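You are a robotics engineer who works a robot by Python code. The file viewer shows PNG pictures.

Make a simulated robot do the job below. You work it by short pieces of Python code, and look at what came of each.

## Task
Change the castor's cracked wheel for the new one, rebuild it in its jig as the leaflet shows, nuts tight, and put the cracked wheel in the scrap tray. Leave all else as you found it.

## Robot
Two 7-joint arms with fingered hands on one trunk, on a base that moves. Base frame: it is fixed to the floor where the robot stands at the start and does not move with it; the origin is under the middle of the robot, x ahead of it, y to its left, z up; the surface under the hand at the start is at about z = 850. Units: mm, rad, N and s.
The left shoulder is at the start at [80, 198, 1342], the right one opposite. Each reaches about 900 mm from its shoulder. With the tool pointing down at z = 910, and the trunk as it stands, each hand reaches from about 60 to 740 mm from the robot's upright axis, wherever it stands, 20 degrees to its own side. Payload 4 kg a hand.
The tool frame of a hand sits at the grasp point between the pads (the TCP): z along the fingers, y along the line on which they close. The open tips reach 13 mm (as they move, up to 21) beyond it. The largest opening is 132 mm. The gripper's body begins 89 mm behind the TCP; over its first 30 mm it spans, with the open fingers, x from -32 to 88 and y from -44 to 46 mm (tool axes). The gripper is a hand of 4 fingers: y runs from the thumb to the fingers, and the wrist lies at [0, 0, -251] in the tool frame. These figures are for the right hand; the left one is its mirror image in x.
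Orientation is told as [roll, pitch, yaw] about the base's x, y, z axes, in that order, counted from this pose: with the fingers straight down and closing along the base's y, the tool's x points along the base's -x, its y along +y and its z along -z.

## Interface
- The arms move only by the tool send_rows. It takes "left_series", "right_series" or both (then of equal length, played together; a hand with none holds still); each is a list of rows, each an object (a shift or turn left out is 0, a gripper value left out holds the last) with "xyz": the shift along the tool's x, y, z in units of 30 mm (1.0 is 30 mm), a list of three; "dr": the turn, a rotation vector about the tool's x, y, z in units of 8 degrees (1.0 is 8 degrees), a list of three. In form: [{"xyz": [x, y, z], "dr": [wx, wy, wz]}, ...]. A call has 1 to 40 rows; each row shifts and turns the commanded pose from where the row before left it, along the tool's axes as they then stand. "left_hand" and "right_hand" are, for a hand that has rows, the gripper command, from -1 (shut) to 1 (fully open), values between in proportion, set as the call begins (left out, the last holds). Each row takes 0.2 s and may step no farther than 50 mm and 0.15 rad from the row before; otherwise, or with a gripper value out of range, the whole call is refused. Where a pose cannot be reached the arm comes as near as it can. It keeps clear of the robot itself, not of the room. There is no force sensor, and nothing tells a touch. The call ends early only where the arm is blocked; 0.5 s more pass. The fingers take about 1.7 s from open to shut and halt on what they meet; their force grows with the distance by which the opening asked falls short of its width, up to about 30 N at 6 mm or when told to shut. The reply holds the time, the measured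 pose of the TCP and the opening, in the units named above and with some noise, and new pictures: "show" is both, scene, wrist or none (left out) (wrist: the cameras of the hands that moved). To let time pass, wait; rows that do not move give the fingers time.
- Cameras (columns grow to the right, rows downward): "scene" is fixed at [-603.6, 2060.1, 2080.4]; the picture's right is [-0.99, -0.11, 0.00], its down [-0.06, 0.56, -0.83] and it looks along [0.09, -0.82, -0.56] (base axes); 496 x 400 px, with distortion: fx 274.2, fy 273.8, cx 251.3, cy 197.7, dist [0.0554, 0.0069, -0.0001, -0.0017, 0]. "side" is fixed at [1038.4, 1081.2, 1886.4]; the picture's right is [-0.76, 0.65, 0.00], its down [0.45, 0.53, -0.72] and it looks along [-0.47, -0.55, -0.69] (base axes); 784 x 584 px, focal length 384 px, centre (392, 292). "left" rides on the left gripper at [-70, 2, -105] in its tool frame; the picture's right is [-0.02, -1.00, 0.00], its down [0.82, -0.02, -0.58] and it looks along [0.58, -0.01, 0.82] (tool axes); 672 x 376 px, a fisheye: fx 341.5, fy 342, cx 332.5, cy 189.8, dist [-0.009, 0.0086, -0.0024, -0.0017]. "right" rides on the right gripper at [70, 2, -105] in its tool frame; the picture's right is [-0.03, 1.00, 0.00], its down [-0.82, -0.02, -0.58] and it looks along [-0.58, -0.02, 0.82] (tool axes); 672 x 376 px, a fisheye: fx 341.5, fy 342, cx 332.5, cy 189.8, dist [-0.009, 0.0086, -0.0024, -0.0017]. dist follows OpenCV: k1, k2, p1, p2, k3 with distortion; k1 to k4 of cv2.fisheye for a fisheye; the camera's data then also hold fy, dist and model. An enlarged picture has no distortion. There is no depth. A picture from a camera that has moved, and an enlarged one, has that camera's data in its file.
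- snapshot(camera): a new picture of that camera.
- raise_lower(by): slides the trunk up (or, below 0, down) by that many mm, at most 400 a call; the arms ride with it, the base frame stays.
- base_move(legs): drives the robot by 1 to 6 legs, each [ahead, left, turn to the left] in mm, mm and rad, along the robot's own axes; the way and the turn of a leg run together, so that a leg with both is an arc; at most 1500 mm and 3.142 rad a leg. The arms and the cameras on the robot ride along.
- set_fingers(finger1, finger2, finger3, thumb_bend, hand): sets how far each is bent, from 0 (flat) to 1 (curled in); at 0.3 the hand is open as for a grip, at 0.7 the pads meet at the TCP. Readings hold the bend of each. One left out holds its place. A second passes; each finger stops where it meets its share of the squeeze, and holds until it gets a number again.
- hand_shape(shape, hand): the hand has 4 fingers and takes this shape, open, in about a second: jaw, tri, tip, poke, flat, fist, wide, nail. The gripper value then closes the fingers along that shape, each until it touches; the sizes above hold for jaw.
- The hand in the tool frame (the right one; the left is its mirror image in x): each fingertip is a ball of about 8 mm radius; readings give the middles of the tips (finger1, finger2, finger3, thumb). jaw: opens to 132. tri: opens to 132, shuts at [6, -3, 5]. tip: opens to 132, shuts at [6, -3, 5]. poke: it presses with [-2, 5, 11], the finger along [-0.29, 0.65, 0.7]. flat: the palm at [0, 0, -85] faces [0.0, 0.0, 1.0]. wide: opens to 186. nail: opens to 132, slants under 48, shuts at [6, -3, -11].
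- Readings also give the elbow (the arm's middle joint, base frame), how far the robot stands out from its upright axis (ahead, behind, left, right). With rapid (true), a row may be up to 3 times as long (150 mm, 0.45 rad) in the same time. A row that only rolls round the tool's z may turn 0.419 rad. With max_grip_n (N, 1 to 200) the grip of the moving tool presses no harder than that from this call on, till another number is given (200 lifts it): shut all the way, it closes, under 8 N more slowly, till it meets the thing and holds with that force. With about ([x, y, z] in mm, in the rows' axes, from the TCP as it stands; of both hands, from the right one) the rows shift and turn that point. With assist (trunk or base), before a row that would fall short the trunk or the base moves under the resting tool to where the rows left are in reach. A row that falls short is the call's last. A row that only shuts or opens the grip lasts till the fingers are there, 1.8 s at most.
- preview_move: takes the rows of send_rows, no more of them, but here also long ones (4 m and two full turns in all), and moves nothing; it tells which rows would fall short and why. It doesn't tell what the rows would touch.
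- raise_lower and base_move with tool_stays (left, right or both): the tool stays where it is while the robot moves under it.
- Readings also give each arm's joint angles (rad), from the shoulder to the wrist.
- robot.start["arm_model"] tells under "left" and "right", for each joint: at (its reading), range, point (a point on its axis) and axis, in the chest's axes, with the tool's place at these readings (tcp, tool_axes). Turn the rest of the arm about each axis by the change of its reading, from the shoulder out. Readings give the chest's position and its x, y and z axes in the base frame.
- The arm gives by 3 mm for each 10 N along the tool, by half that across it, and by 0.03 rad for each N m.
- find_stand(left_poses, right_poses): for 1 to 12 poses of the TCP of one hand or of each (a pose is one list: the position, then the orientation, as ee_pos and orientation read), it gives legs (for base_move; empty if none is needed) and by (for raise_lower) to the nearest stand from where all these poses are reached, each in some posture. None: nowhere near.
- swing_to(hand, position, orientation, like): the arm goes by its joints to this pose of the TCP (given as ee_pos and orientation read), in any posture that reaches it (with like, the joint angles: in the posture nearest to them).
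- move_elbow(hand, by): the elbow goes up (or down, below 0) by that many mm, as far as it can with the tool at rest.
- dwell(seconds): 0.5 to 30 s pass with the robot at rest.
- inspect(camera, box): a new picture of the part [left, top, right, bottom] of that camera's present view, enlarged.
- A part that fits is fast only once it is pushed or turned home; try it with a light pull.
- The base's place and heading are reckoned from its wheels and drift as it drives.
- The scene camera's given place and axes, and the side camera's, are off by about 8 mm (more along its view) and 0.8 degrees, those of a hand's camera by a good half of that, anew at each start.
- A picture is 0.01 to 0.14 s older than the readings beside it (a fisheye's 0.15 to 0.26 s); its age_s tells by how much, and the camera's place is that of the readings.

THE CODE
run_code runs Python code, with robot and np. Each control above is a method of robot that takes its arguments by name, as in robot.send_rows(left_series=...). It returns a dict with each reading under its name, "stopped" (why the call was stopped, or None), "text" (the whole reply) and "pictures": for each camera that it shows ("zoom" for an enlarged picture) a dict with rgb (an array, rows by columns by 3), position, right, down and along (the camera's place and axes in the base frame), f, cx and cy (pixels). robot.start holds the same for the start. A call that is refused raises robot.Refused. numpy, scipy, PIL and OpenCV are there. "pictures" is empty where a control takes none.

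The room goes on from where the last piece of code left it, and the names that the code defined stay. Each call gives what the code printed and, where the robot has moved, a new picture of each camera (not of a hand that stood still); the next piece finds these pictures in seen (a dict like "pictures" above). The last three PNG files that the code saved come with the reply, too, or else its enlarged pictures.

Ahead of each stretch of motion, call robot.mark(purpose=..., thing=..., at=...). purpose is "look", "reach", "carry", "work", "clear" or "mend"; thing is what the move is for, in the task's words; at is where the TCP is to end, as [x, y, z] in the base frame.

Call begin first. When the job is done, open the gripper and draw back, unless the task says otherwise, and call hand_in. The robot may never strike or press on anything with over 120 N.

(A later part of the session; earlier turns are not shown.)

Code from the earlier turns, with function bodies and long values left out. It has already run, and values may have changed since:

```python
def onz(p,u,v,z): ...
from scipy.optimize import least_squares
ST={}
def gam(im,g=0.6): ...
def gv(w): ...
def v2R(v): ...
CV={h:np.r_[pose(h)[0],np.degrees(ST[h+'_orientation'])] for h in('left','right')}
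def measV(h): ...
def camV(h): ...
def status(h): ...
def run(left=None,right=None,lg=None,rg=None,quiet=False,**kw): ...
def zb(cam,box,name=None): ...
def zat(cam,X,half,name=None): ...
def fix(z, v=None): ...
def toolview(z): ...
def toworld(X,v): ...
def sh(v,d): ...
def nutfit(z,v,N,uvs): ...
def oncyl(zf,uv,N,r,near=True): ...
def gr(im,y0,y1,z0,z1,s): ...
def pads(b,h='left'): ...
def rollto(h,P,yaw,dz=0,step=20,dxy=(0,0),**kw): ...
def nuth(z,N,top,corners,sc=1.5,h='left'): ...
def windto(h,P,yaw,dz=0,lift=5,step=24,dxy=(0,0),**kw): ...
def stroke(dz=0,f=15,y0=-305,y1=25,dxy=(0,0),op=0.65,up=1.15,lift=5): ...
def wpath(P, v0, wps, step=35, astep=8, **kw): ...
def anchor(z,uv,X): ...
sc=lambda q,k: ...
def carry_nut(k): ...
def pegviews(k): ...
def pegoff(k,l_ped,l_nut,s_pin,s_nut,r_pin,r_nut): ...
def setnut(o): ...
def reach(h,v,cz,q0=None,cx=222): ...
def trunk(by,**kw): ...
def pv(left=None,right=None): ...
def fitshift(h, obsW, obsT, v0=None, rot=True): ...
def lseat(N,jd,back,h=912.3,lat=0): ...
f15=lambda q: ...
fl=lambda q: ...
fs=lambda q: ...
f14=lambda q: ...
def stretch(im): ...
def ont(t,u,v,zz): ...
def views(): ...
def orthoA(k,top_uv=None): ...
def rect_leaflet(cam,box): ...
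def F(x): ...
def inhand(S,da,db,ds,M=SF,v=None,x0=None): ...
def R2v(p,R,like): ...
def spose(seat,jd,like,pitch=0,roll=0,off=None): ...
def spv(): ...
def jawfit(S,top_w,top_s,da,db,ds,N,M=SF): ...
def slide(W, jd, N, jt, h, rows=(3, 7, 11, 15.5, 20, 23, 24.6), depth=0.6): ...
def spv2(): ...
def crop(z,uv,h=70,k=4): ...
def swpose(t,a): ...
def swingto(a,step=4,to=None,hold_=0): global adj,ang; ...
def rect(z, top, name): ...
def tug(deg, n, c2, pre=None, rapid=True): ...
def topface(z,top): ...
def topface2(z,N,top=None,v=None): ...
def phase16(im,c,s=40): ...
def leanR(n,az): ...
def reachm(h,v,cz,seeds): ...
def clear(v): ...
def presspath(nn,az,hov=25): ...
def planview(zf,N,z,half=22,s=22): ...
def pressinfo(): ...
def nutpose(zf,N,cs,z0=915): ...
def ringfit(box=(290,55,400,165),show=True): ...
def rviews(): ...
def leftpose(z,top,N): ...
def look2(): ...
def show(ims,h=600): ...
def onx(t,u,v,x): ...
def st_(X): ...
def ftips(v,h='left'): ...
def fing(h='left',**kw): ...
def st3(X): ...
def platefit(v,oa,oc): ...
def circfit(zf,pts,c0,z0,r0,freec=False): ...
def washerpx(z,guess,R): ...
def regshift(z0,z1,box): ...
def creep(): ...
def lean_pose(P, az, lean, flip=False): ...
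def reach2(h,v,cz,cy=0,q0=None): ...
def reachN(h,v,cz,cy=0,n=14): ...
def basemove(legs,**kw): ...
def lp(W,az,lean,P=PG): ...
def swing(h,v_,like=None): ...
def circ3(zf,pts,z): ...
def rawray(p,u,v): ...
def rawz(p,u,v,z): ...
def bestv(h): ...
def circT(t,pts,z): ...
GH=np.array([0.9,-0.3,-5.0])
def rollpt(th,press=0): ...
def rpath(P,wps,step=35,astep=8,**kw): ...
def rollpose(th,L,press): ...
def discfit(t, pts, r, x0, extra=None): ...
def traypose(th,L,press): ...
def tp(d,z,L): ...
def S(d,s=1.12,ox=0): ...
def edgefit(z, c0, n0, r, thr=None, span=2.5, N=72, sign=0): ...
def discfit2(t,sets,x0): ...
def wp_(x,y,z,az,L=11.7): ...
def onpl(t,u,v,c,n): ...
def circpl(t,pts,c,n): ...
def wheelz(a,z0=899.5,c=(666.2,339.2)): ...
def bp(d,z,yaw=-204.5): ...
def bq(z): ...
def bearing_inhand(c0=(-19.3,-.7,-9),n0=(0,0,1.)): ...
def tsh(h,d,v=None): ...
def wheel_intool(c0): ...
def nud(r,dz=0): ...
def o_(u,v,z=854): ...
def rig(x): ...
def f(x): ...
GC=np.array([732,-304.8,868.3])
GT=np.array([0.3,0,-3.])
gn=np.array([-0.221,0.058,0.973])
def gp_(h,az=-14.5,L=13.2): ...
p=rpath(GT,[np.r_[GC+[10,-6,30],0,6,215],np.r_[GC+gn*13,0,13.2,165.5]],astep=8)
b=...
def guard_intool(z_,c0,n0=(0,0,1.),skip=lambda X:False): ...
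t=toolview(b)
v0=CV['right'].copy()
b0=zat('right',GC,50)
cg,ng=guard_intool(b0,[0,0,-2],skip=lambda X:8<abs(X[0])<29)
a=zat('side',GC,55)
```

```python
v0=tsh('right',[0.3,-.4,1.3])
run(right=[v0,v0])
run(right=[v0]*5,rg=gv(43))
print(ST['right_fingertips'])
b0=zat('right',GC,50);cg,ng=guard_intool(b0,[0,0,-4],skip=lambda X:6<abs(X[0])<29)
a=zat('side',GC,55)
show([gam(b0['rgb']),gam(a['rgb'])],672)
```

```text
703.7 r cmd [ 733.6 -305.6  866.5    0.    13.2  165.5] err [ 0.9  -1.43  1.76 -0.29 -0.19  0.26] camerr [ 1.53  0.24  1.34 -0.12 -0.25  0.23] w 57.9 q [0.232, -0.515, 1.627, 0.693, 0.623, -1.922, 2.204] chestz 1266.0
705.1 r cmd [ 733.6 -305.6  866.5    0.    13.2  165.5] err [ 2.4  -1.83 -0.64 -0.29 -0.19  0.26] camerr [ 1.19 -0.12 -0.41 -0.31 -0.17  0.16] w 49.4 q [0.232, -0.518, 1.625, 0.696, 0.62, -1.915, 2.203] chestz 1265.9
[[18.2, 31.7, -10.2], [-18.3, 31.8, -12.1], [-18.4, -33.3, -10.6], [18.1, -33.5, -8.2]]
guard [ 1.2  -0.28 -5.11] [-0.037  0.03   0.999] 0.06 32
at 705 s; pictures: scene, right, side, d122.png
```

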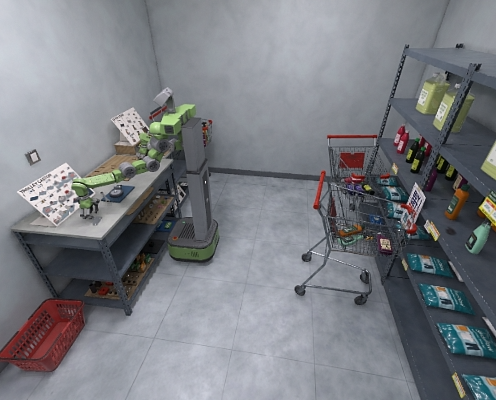

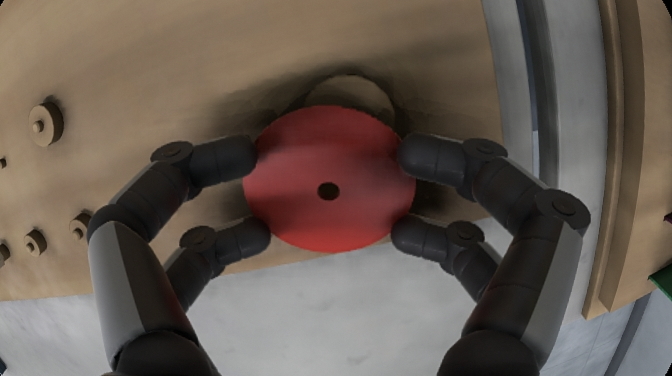

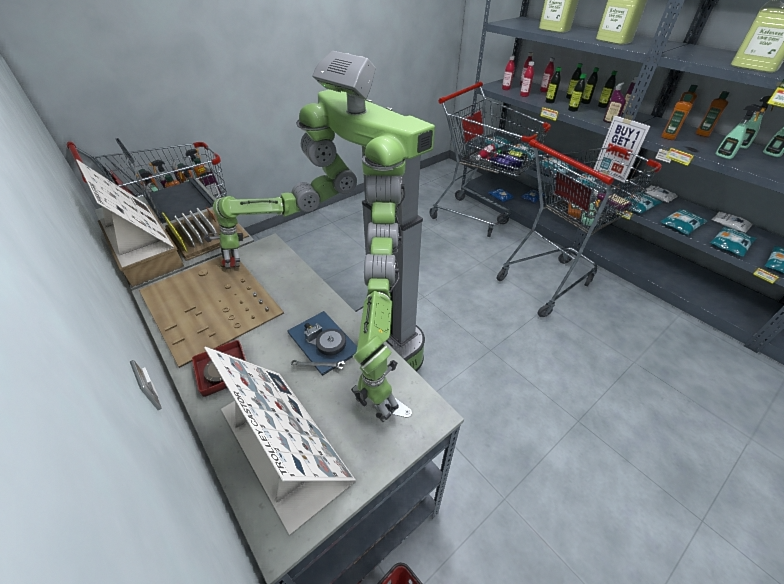

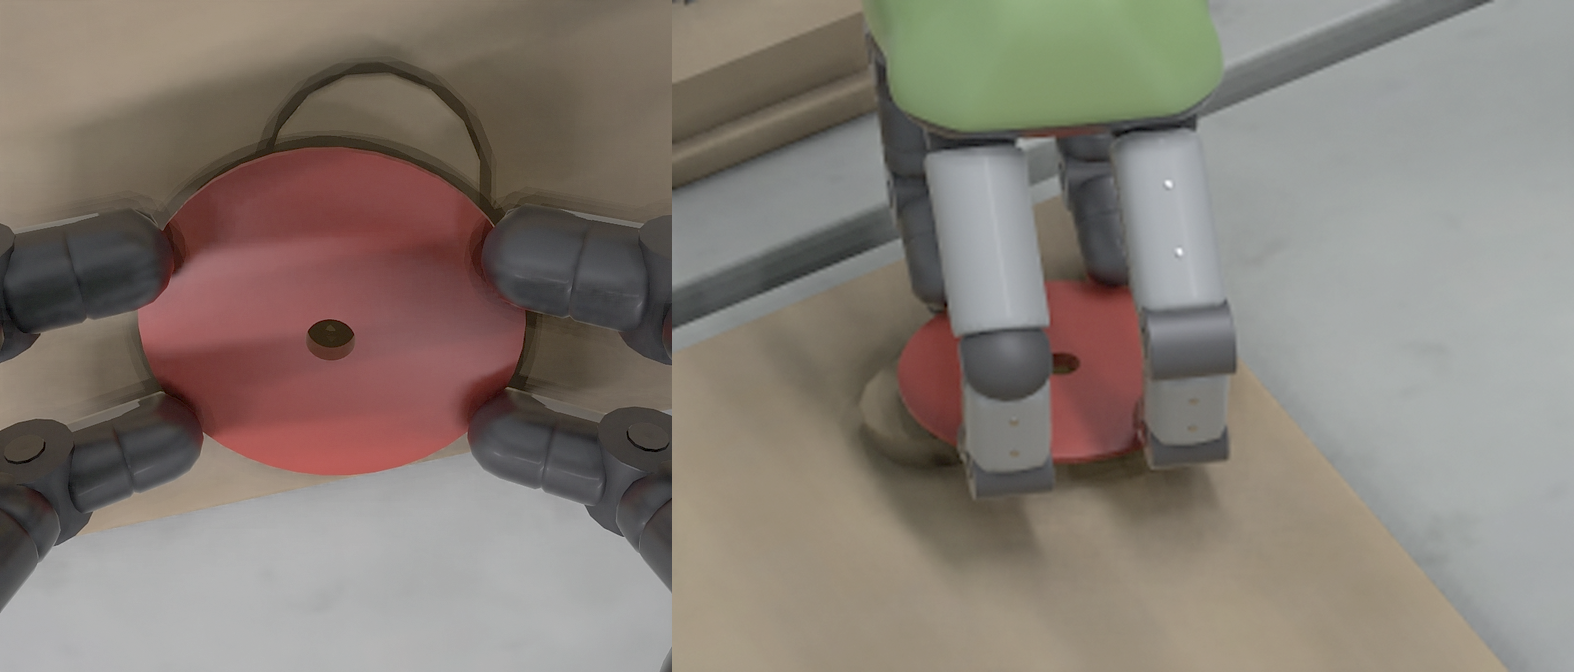

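```python
v0=CV['right'].copy()
robot.mark(purpose='carry',thing='red guard',at=[666.,339.,900.])
p=[sh(v0,[-.5,0,4]),sh(v0,[-1.5,1,12]),sh(v0,[-2,3,22]),sh(v0,[-2,5,28]),sh(v0,[-2,5,28])]
run(right=p)
print(ST['right_fingertips'])
b0=zat('right',toworld(GH,CV['right']),50);cg,ng=guard_intool(b0,cg,ng,skip=lambda X:6<abs(X[0])<29)
for L in (3,4,5,6,7):
    p=rpath(GH,[np.r_[725,-150,950,0,10,195],np.r_[690,200,960,0,L+3,240],np.r_[668,325,945,0,L+2,250],np.r_[667,338,925,0,L,250],np.r_[667,338,905,0,L,250]],step=45)
    print(L,pv(right=p))
show([gam(b0['rgb'])],500)
```

```text
706.3 r cmd [ 731.6 -300.6  894.5    0.    13.2  165.5] err [ 1.2  -0.43  0.46 -0.29 -0.08  0.26] camerr [ 1.01 -1.53 -1.38 -0.2  -0.09  0.13] w 49.4 q [0.223, -0.532, 1.684, 0.723, 0.672, -2.019, 2.265] chestz 1262.3
[[18.2, 31.7, -10.2], [-18.3, 31.8, -12.1], [-18.4, -33.3, -10.6], [16.8, -32.8, -9.0]]
guard [ 0.44 -0.21 -4.41] [-0.042  0.015  0.999] 0.06 32
every row is in reach
3 True
every row is in reach
4 True
every row is in reach
5 True
every row is in reach
6 True
every row is in reach
7 True
at 706 s; pictures: scene, right, side, d123.png
```

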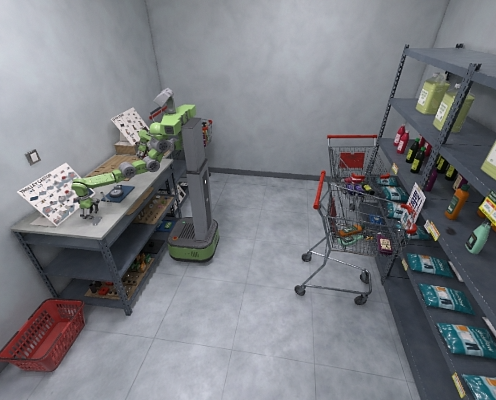

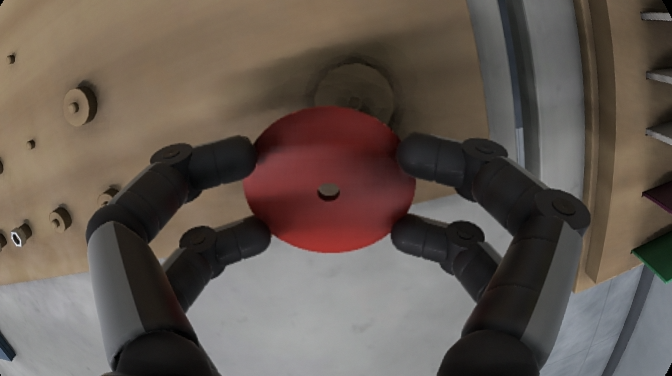

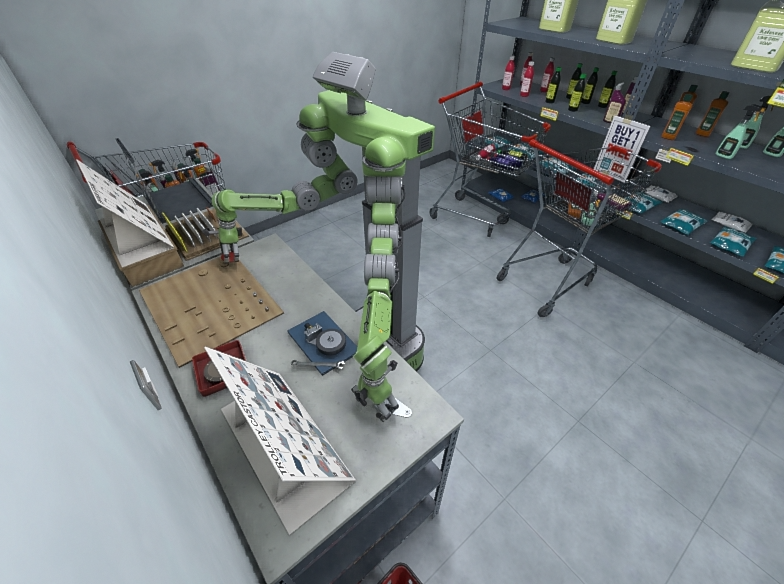

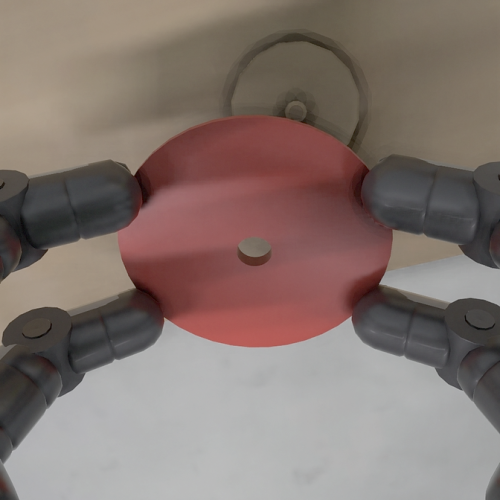

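```python
GH2=cg+[0,0,-0.8]
p=rpath(GH2,[np.r_[725,-170,950,0,10,192],np.r_[692,190,962,0,7,238],np.r_[671,320,948,0,5.5,249],np.r_[668.3,338.2,929,0,4,250]],step=42)
if pv(right=p):
    run(right=p+[p[-1]]*2)
    print(ST['right_fingertips'])
    b=zb('right',[200,20,460,280]);cg,ng=guard_intool(b,cg,ng,skip=lambda X:6<abs(X[0])<29)
    zh=zb('right',[305,165,355,215]);a=zat('side',[666,339,915],55)
    show([gam(b['rgb']),gam(zh['rgb']),gam(a['rgb'])],550)
```

```text
every row is in reach
710.7 r cmd [668.5 338.1 923.8   0.    4.  250. ] err [ 2.73  1.74  1.43 -0.17  0.13  0.39] camerr [ 4.09  1.56  0.88 -0.2   0.11  0.38] w 48.1 q [-0.967, 1.241, 0.086, 0.276, 0.609, -1.852, 1.892] chestz 1265.0
[[17.8, 29.7, -11.5], [-17.6, 31.3, -11.3], [-17.4, -32.0, -10.1], [17.9, -31.8, -9.1]]
guard [ 0.97 -0.18 -4.7 ] [-0.039  0.019  0.999] 0.07 32
at 711 s; pictures: scene, right, side, d124.png
```

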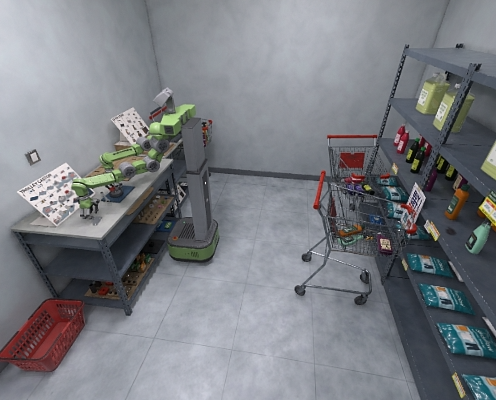

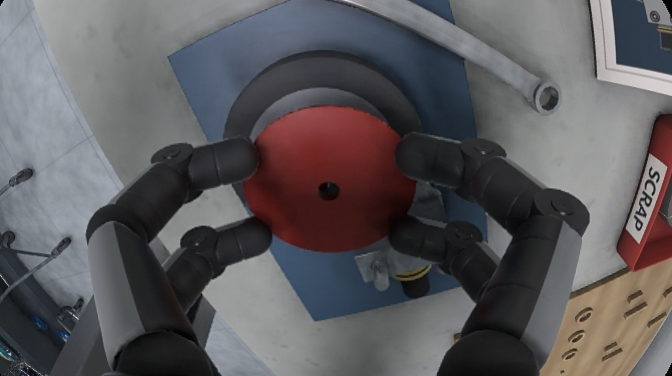

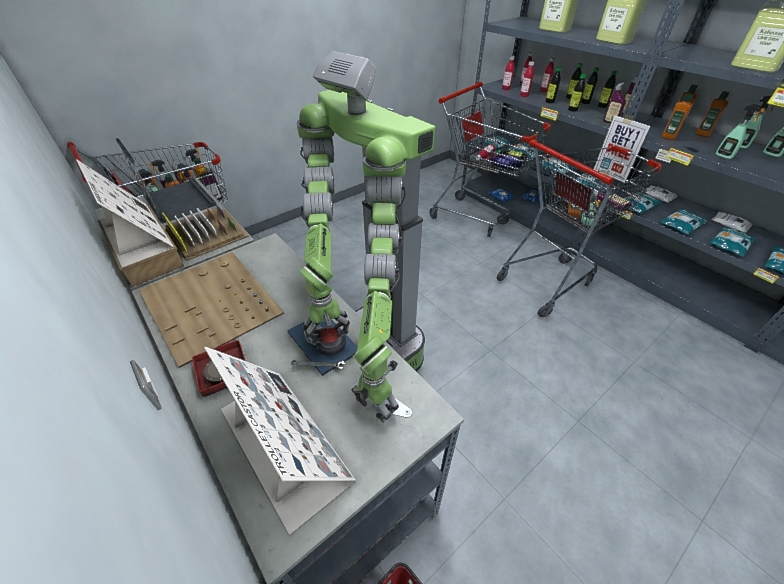

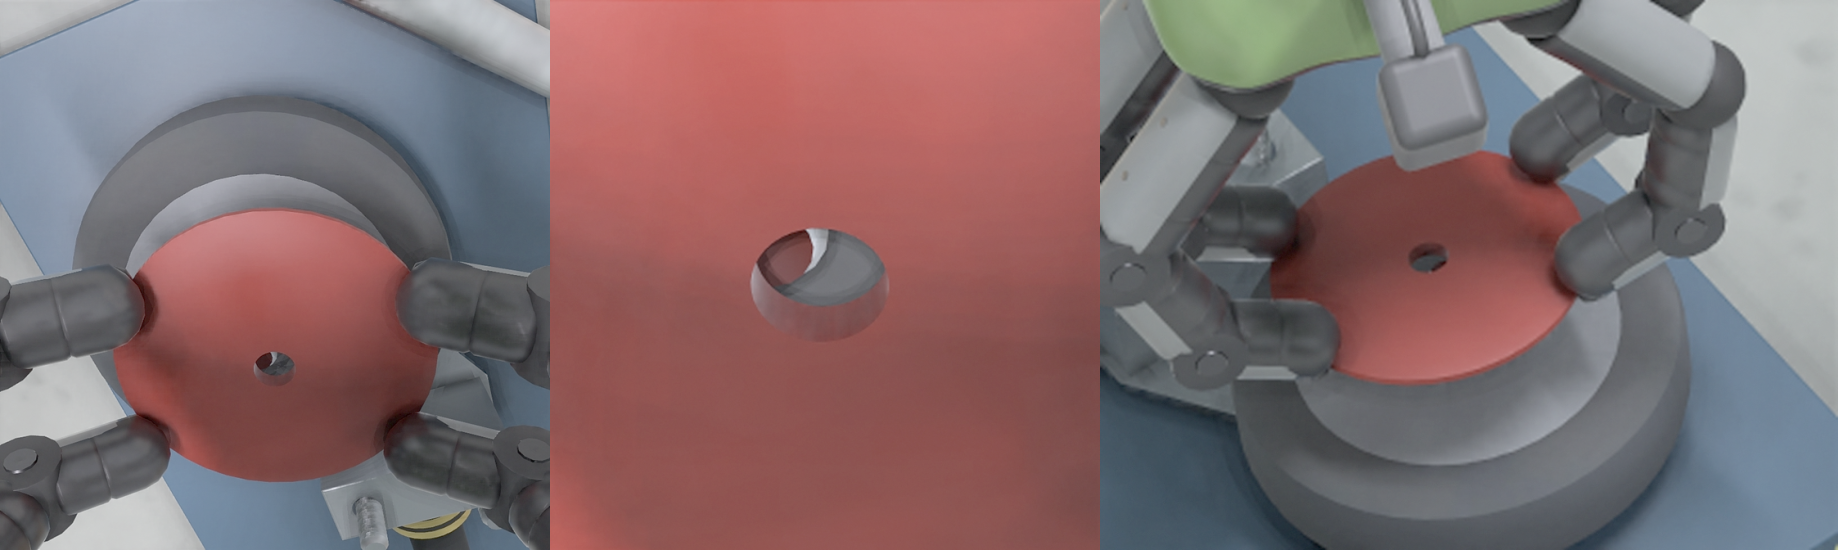

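```python
s_=672/550
up=v2R(np.r_[0,0,0,-.18,4.12,250.4]).T@np.array([0,0,1.])
t=toolview(b)
hubp=[(u*s_,v*s_) for u,v in [(128,262),(150,222),(200,185),(258,173),(320,187),(362,215),(385,243)]]
for zz in (22,24,26,28): print(zz,circpl(t,hubp,np.array([0,0,zz]),up))
t2=toolview(zh)
hole=circpl(t2,[((u-550)*s_,v*s_) for u,v in [(751,284),(889,286),(820,228),(820,342)]],cg-0.8*ng,ng);print('hole top',hole)
low=circpl(t2,[((u-550)*s_,v*s_) for u,v in [(758,263),(780,294),(822,306),(862,296),(885,272)]],cg+3.0*ng,ng);print('hole low',low)
for zz in (3,4,5,6): print(zz,onpl(t2,(767-550)*s_,247*s_,np.array([0,0,zz]),up),circpl(t2,[((u-550)*s_,v*s_) for u,v in [(809,232),(813,248),(808,266),(798,279),(782,289)]],np.array([0,0,zz]),up))
af=fix(a);s2=584/550
print(onz(af,(1428-1100)*s2,258*s2,930.5))
```

```text
22 (array([-2.414, -3.734, 21.838]), np.float64(34.08692539634743))
24 (array([-3.556, -3.832, 23.756]), np.float64(34.57874858476362))
26 (array([-4.698, -3.929, 25.674]), np.float64(35.07057177317978))
28 (array([-5.84 , -4.027, 27.592]), np.float64(35.562394961595984))
hole top (array([ 0.159, -0.175, -5.533]), np.float64(4.372836196144052))
hole low (array([ 0.204, -0.034, -1.73 ]), np.float64(4.361392289831104))
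3 [-2.542 -3.907  2.829] (array([-2.575, -4.439,  2.828]), np.float64(3.613882184662313))
4 [-3.204 -3.965  3.782] (array([-3.238, -4.502,  3.781]), np.float64(3.644094914906168))
5 [-3.867 -4.023  4.734] (array([-3.902, -4.564,  4.733]), np.float64(3.674307645150063))
6 [-4.53  -4.082  5.687] (array([-4.565, -4.627,  5.686]), np.float64(3.7045203753939457))
[670.889 341.477 930.5  ]
at 711 s; pictures: none, as the robot has not moved
```

```python
d=v2R(CV['right'])@np.array([-4.6,-4.0,0]);v0=sh(CV['right'],[d[0],d[1],0])
run(right=[sh(v0,[0,0,-2]),sh(v0,[0,0,-5.5]),sh(v0,[0,0,-7]),sh(v0,[0,0,-7]),sh(v0,[0,0,-7])])
b=zb('right',[200,20,460,280]);cg,ng=guard_intool(b,cg,ng,skip=lambda X:6<abs(X[0])<29)
zh=zb('right',[305,165,355,215]);a=zat('side',[666,339,915],55)
show([gam(b['rgb']),gam(zh['rgb']),gam(a['rgb'])],550)
```

```text
712.1 r cmd [663.1 335.1 916.8   0.    4.  250. ] err [ 1.36  1.89  2.23 -0.11  0.18  0.39] camerr [ 1.5   1.24  3.82 -0.16  0.26  0.41] w 47.9 q [-0.976, 1.124, 0.161, 0.347, 0.627, -1.894, 1.92] chestz 1273.8
guard [ 1.16 -0.18 -5.09] [-0.032  0.019  0.999] 0.04 32
at 712 s; pictures: scene, right, side, d125.png
```

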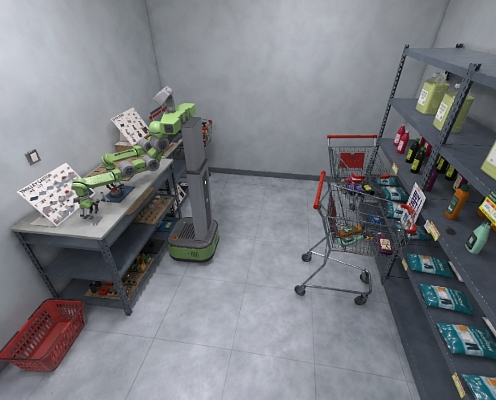

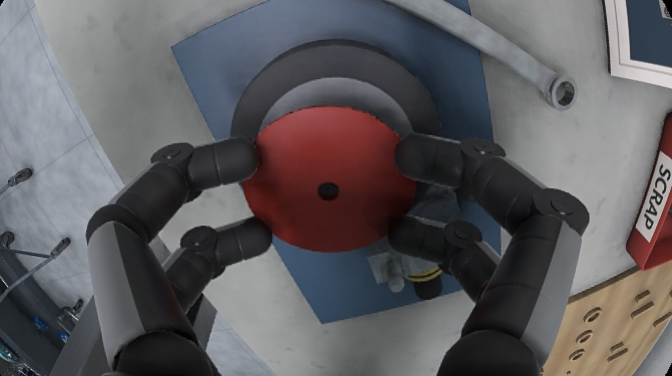

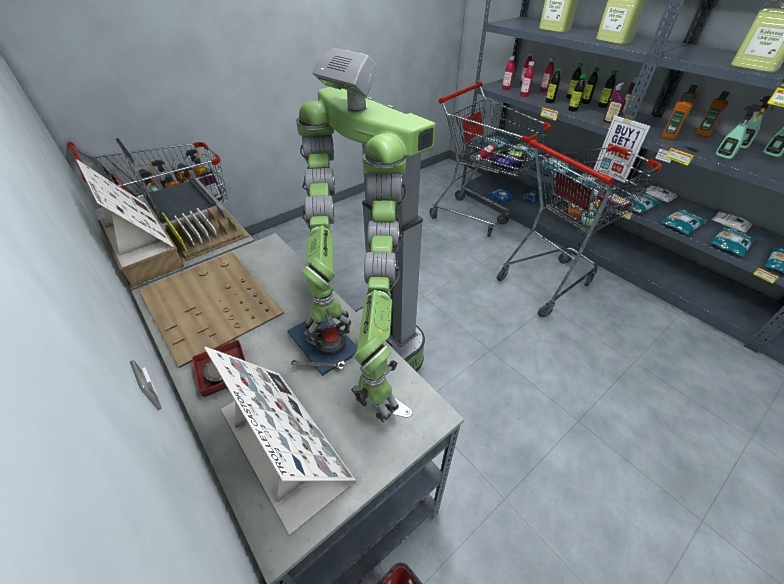

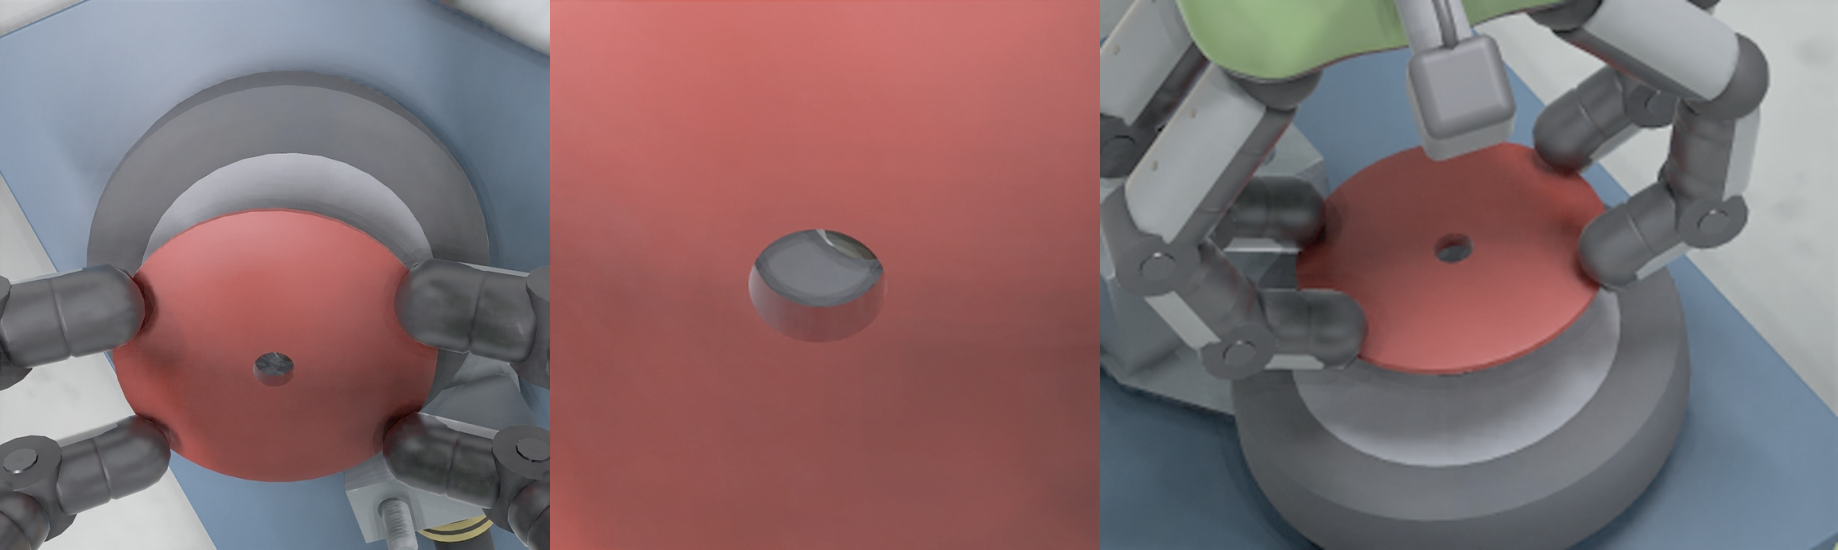

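```python
def axle_from_right(c0):
    z_=zb('right',[220,30,440,200]);t=toolview(z_);up=v2R(np.r_[0,0,0,(measV('right')[3:]+camV('right')[3:])/2]).T@np.array([0,0,1.]);c1=np.array(c0,float)
    for sp in (6,2):
        h_=edgefit(t,c1,-up,35.8,sign=-1,span=sp,thr=1.5,N=120);h_=[q for q in h_ if (onpl(t,*q,c1,up)-c1)[0]>10]
        rgb=z_['rgb'].astype(int);h_=[q for q in h_ if (rgb[int(q[1])-5:int(q[1])+8,int(q[0]),0]-rgb[int(q[1])-5:int(q[1])+8,int(q[0]),1]).max()<22]
        s=least_squares(lambda x:[np.linalg.norm(onpl(t,*q,x,up)-x)-35.8 for q in h_],c1,loss='soft_l1',f_scale=.1);c1=s.x
    print('hub',c1.round(2),len(h_),np.median(np.abs(s.fun)).round(2),'bolt top',(c1+20.6*up).round(2));return c1,up
cw,up=axle_from_right([0,2,23])
zh=zb('right',[305,165,355,215]);t2=toolview(zh)
show([stretch(gam(zh['rgb']))],672)
```

```text
hub [ 0.61  2.78 20.12] 47 0.03 bolt top [ 2.13  2.73 -0.42]
at 712 s; pictures: d126.png
```

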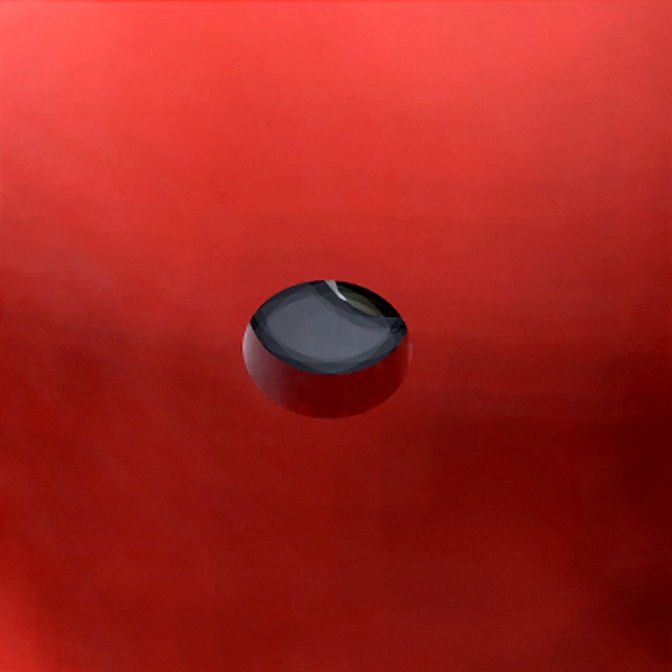

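```python
low=circpl(t2,[(250,322),(280,361),(330,375),(380,361),(408,332)],cg+3.0*ng,ng);print('hole low',low)
for zz in (-0.4,1,2.5): print(zz,circpl(t2,[(334,281),(338,293),(350,305),(366,313),(385,317)],np.array([2,0,zz]),up), onpl(t2,345,301,np.array([2,0,zz]),up))
af=fix(a);s2=584/550
for zz in (924,925,926,927): print(onz(af,(1453-1100)*s2,248*s2,zz))
print(status('right'))
```

```text
hole low (array([ 0.481, -0.18 , -2.11 ]), np.float64(4.415406561660288))
-0.4 (array([ 1.548,  2.806, -0.44 ]), np.float64(2.839358539314526)) [-0.247  0.592 -0.567]
1 (array([0.642, 2.803, 0.893]), np.float64(2.8735659624429166)) [-1.175  0.563  0.764]
2.5 (array([-0.329,  2.799,  2.321]), np.float64(2.910216772937557)) [-2.169  0.531  2.191]
[662.706 337.644 924.   ]
[663.097 338.418 925.   ]
[663.487 339.193 926.   ]
[663.878 339.968 927.   ]
r cmd [663.1 335.1 916.8   0.    4.  250. ] err [ 1.36  1.89  2.23 -0.11  0.18  0.39] camerr [ 1.5   1.24  3.82 -0.16  0.26  0.41] w 47.9 q [-0.976, 1.124, 0.161, 0.347, 0.627, -1.894, 1.92] chestz 1273.8
at 712 s; pictures: none, as the robot has not moved
```

```python
d=v2R(CV['right'])@np.array([0.7,2.3,0]);v0=sh(CV['right'],[d[0],d[1],0])
run(right=[sh(v0,[0,0,-.3])]*4)
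cw,up=axle_from_right([0,1,20])
zh=zb('right',[305,165,355,215]);t2=toolview(zh)
show([stretch(gam(zh['rgb']))],672)
```

```text
713.0 r cmd [665.5 335.  916.5   0.    4.  250. ] err [-0.84  0.92  2.33 -0.11  0.18  0.45] camerr [-0.47  0.58  2.59 -0.17  0.29  0.54] w 47.9 q [-0.972, 1.129, 0.154, 0.346, 0.625, -1.888, 1.915] chestz 1273.7
hub [ 0.34  1.67 19.64] 48 0.04 bolt top [ 1.86  1.62 -0.9 ]
at 713 s; pictures: scene, side, d127.png
```

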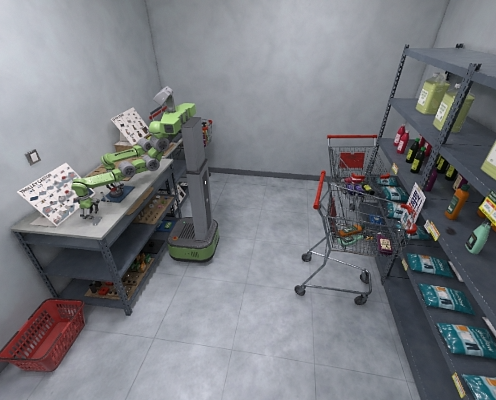

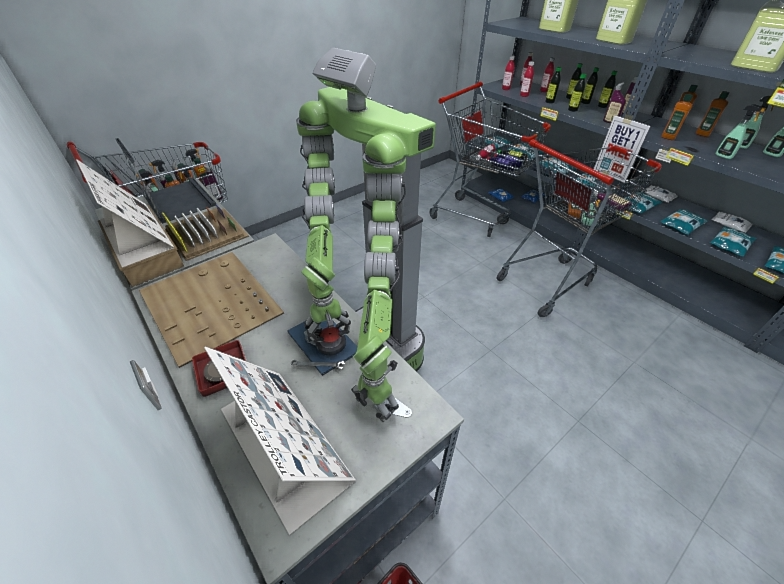

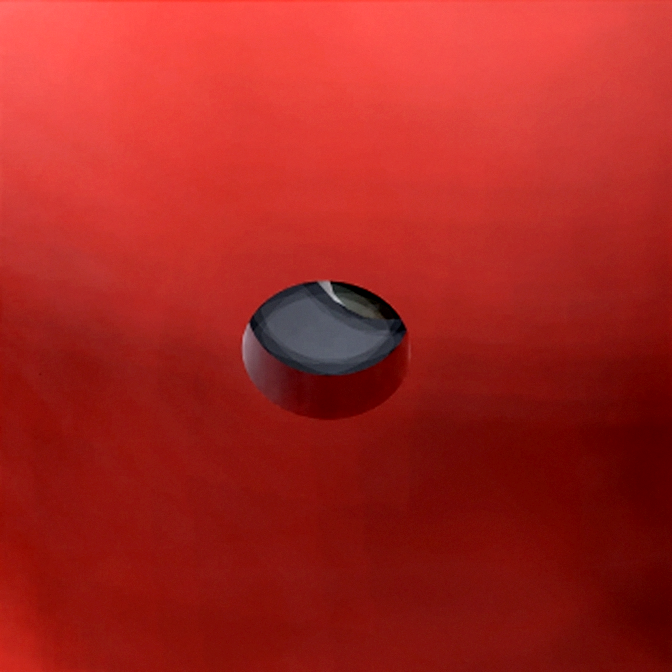

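```python
d=v2R(CV['right'])@np.array([0.7,1.4,0]);v0=sh(CV['right'],[d[0],d[1],1.5])
run(right=[v0]*4)
cw,up=axle_from_right([0,0,21])
b=zb('right',[200,20,460,280]);cg,ng=guard_intool(b,cg,ng,skip=lambda X:6<abs(X[0])<29)
zh=zb('right',[305,165,355,215]);t2=toolview(zh)
show([stretch(gam(zh['rgb']))],672)
```

```text
714.6 r cmd [667.1 335.2 918.    0.    4.  250. ] err [-1.7  -0.16 -0.17 -0.23  0.18  0.39] camerr [-1.38 -1.14  0.59 -0.22  0.2   0.33] w 47.9 q [-0.97, 1.107, 0.18, 0.351, 0.634, -1.902, 1.92] chestz 1273.7
hub [ 0.68  0.03 19.98] 49 0.03 bolt top [ 2.19 -0.05 -0.56]
guard [ 1.21 -0.23 -5.17] [-0.031  0.018  0.999] 0.05 32
at 715 s; pictures: scene, side, d128.png
```

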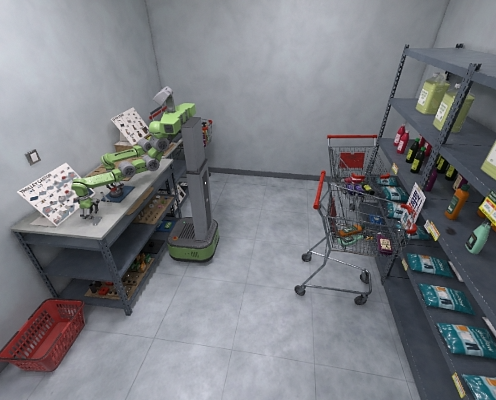

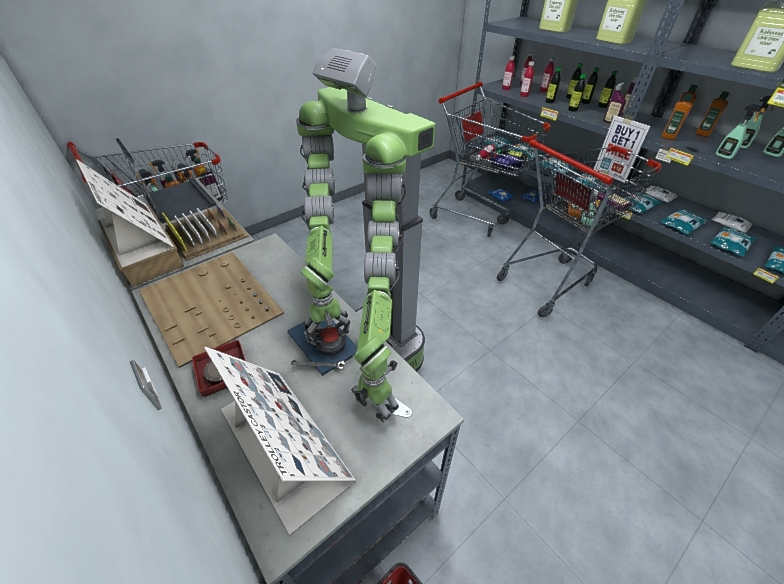

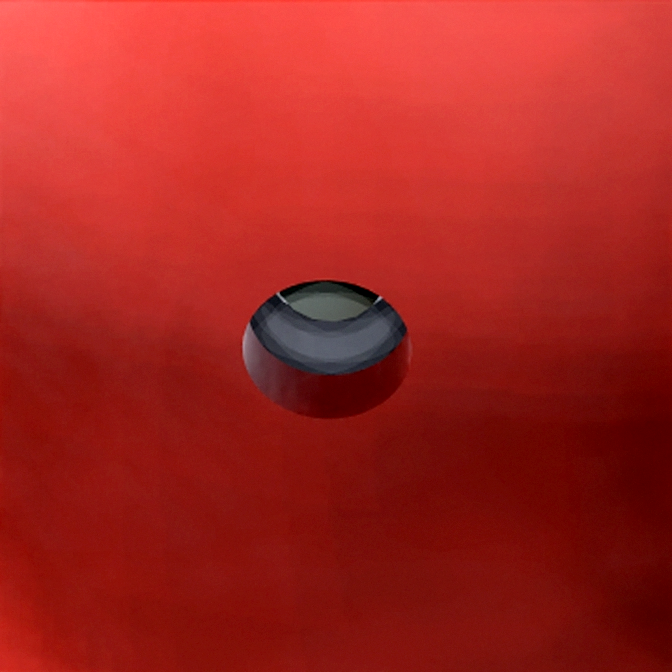

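```python
d=v2R(CV['right'])@np.array([1.2,0,0]);v0=sh(CV['right'],[d[0],d[1],0])
run(right=[sh(v0,[0,0,-d_]) for d_ in (0,1.5,3,4.5,6,6,6)])
cw,up=axle_from_right([0,0,15])
b=zb('right',[200,20,460,280]);cg,ng=guard_intool(b,cg,ng,skip=lambda X:6<abs(X[0])<29)
zh=zb('right',[305,165,355,215]);t2=toolview(zh)
show([stretch(gam(zh['rgb']))],672)
```

```text
716.1 r cmd [667.5 336.3 912.    0.    4.  250. ] err [-2.01  0.01  6.53 -0.11  0.41  0.57] camerr [-3.08 -1.54  6.51 -0.07  0.45  0.41] w 47.7 q [-0.972, 1.121, 0.162, 0.347, 0.625, -1.887, 1.913] chestz 1273.9
hub [ 1.01  0.86 19.84] 49 0.03 bolt top [ 2.6   0.83 -0.7 ]
guard [ 1.25 -0.07 -5.43] [-0.026  0.014  1.   ] 0.05 32
at 716 s; pictures: scene, side, d129.png
```

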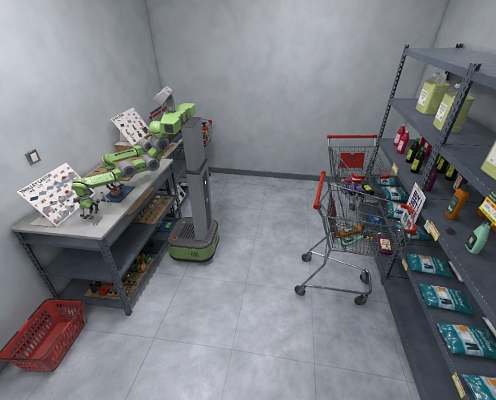

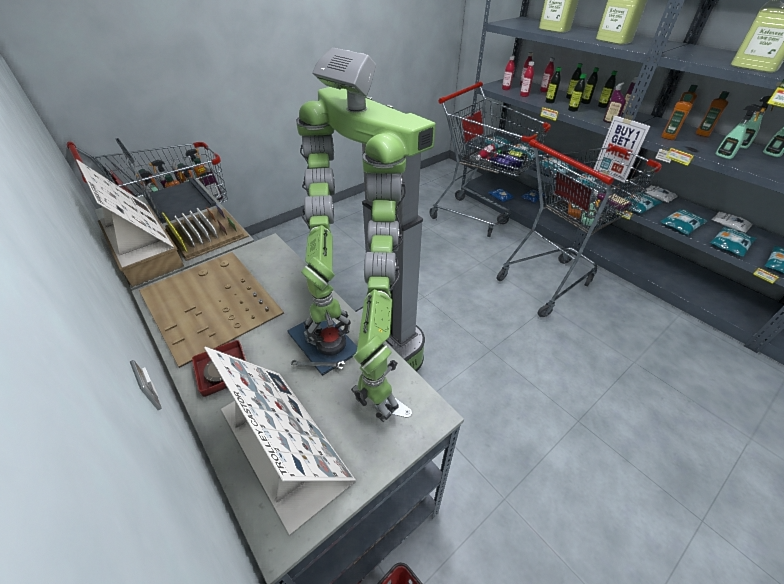

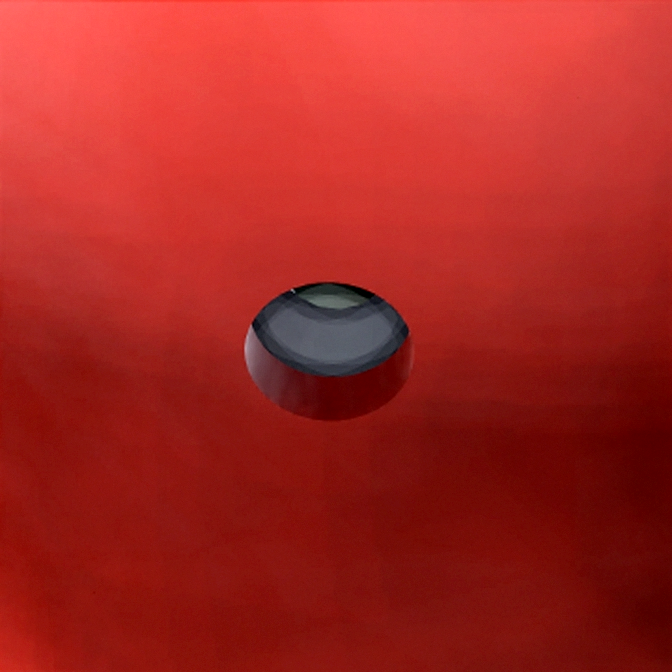

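```python
d=v2R(CV['right'])@np.array([1.6,0,0]);v1=CV['right'].copy();v0=sh(v1,[d[0],d[1],6.3])
run(right=[sh(v1,[0,0,4]),sh(v1,[d[0]/2,d[1]/2,6.3]),v0,v0,v0,v0])
cw,up=axle_from_right([0,0,20])
zh=zb('right',[305,165,355,215]);t2=toolview(zh)
show([stretch(gam(zh['rgb']))],672)
```

```text
717.4 r cmd [668.1 337.8 918.3   0.    4.  250. ] err [-2.15 -1.48  1.73 -0.23  0.01  0.39] camerr [-1.79 -1.62  2.32 -0.19  0.08  0.38] w 47.7 q [-0.972, 1.138, 0.154, 0.335, 0.625, -1.887, 1.915] chestz 1275.3
hub [-0.3   1.14 21.8 ] 49 0.04 bolt top [1.15 1.06 1.26]
at 717 s; pictures: scene, side, d130.png
```

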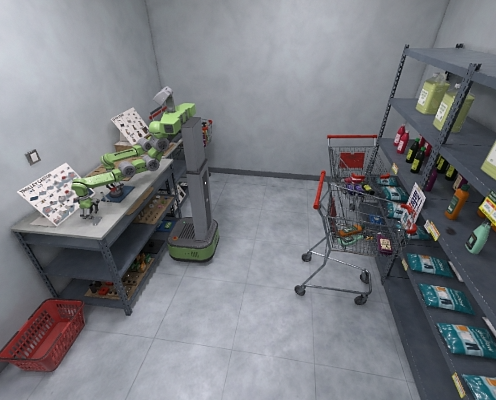

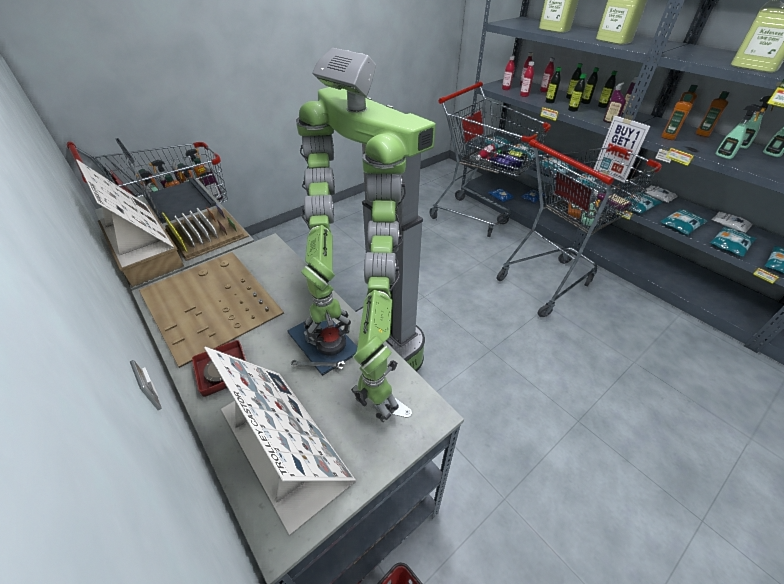

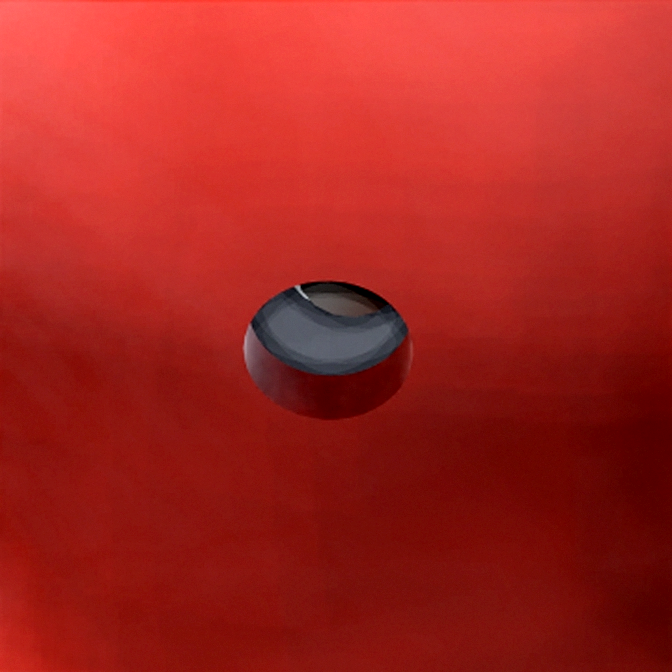

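```python
d=v2R(CV['right'])@np.array([1.4,1.3,0]);v0=sh(CV['right'],[d[0],d[1],0])
run(right=[sh(v0,[0,0,-d_]) for d_ in (0,.7,1.8,3,4.2,5,5,5)])
cw,up=axle_from_right([0,0,17])
zh=zb('right',[305,165,355,215]);t2=toolview(zh)
show([stretch(gam(zh['rgb']))],672)
```

```text
719.1 r cmd [669.8 338.7 913.3   0.    4.  250. ] err [-2.45 -1.65  2.23 -0.23  0.01  0.39] camerr [-2.05 -2.77  1.33 -0.17  0.07  0.5 ] w 47.7 q [-0.97, 1.168, 0.108, 0.328, 0.609, -1.854, 1.895] chestz 1275.3
hub [-0.74 -0.61 16.09] 46 0.03 bolt top [ 0.71 -0.69 -4.46]
at 719 s; pictures: scene, right, side, d131.png
```

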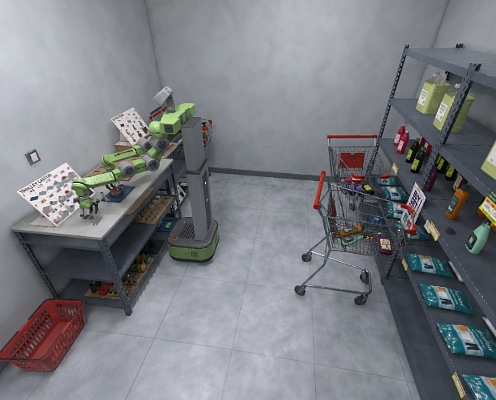

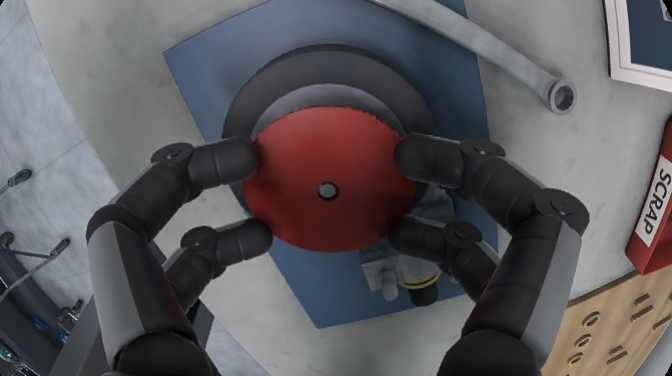

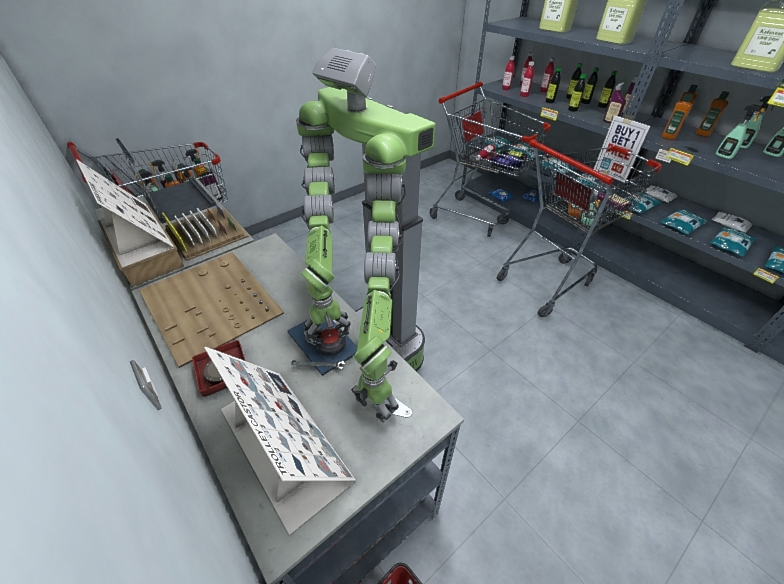

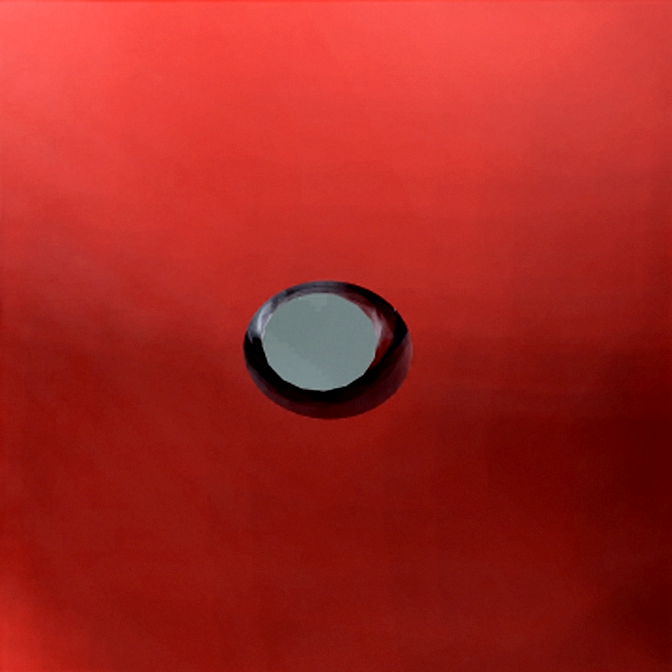

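```python
d=v2R(CV['right'])@np.array([0,-.3,0]);v0=sh(CV['right'],[d[0],d[1],0])
run(right=[sh(v0,[0,0,-d_]) for d_ in (2,5,8,10,10)])
robot.mark(purpose='clear',thing='red guard',at=[690.,200.,960.])
v0=CV['right'].copy()
run(right=[sh(v0,[0,0,d_]) for d_ in (1,1.5,1.5,1.5)],rg=gv(62))
print(ST['right_fingertips'])
b=zb('right',[200,20,460,280]);cg,ng=guard_intool(b,[0,0,4],skip=lambda X:6<abs(X[0])<29);a=zat('side',[666,339,905],55)
show([gam(b['rgb']),gam(a['rgb'])],672)
```

```text
721.5 r cmd [669.5 338.8 903.3   0.    4.  250. ] err [-2.17 -1.06  2.33 -0.17  0.18  0.28] camerr [-3.02 -1.55  2.17 -0.2   0.22  0.4 ] w 47.3 q [-0.972, 1.19, 0.061, 0.321, 0.588, -1.81, 1.874] chestz 1275.3
722.8 r cmd [669.5 338.8 904.8   0.    4.  250. ] err [-3.57 -0.46  2.63 -0.29  0.07  0.39] camerr [-2.16  0.39  2.99 -0.23  0.11  0.37] w 62.1 q [-0.972, 1.204, 0.052, 0.314, 0.588, -1.81, 1.876] chestz 1275.3
[[18.5, 38.4, -1.6], [-17.8, 40.0, -0.7], [-18.1, -39.2, -2.0], [18.8, -39.2, -1.5]]
guard [0.05 0.46 4.97] [-0.087  0.013  0.996] 0.06 32
at 723 s; pictures: scene, right, side, d132.png
```

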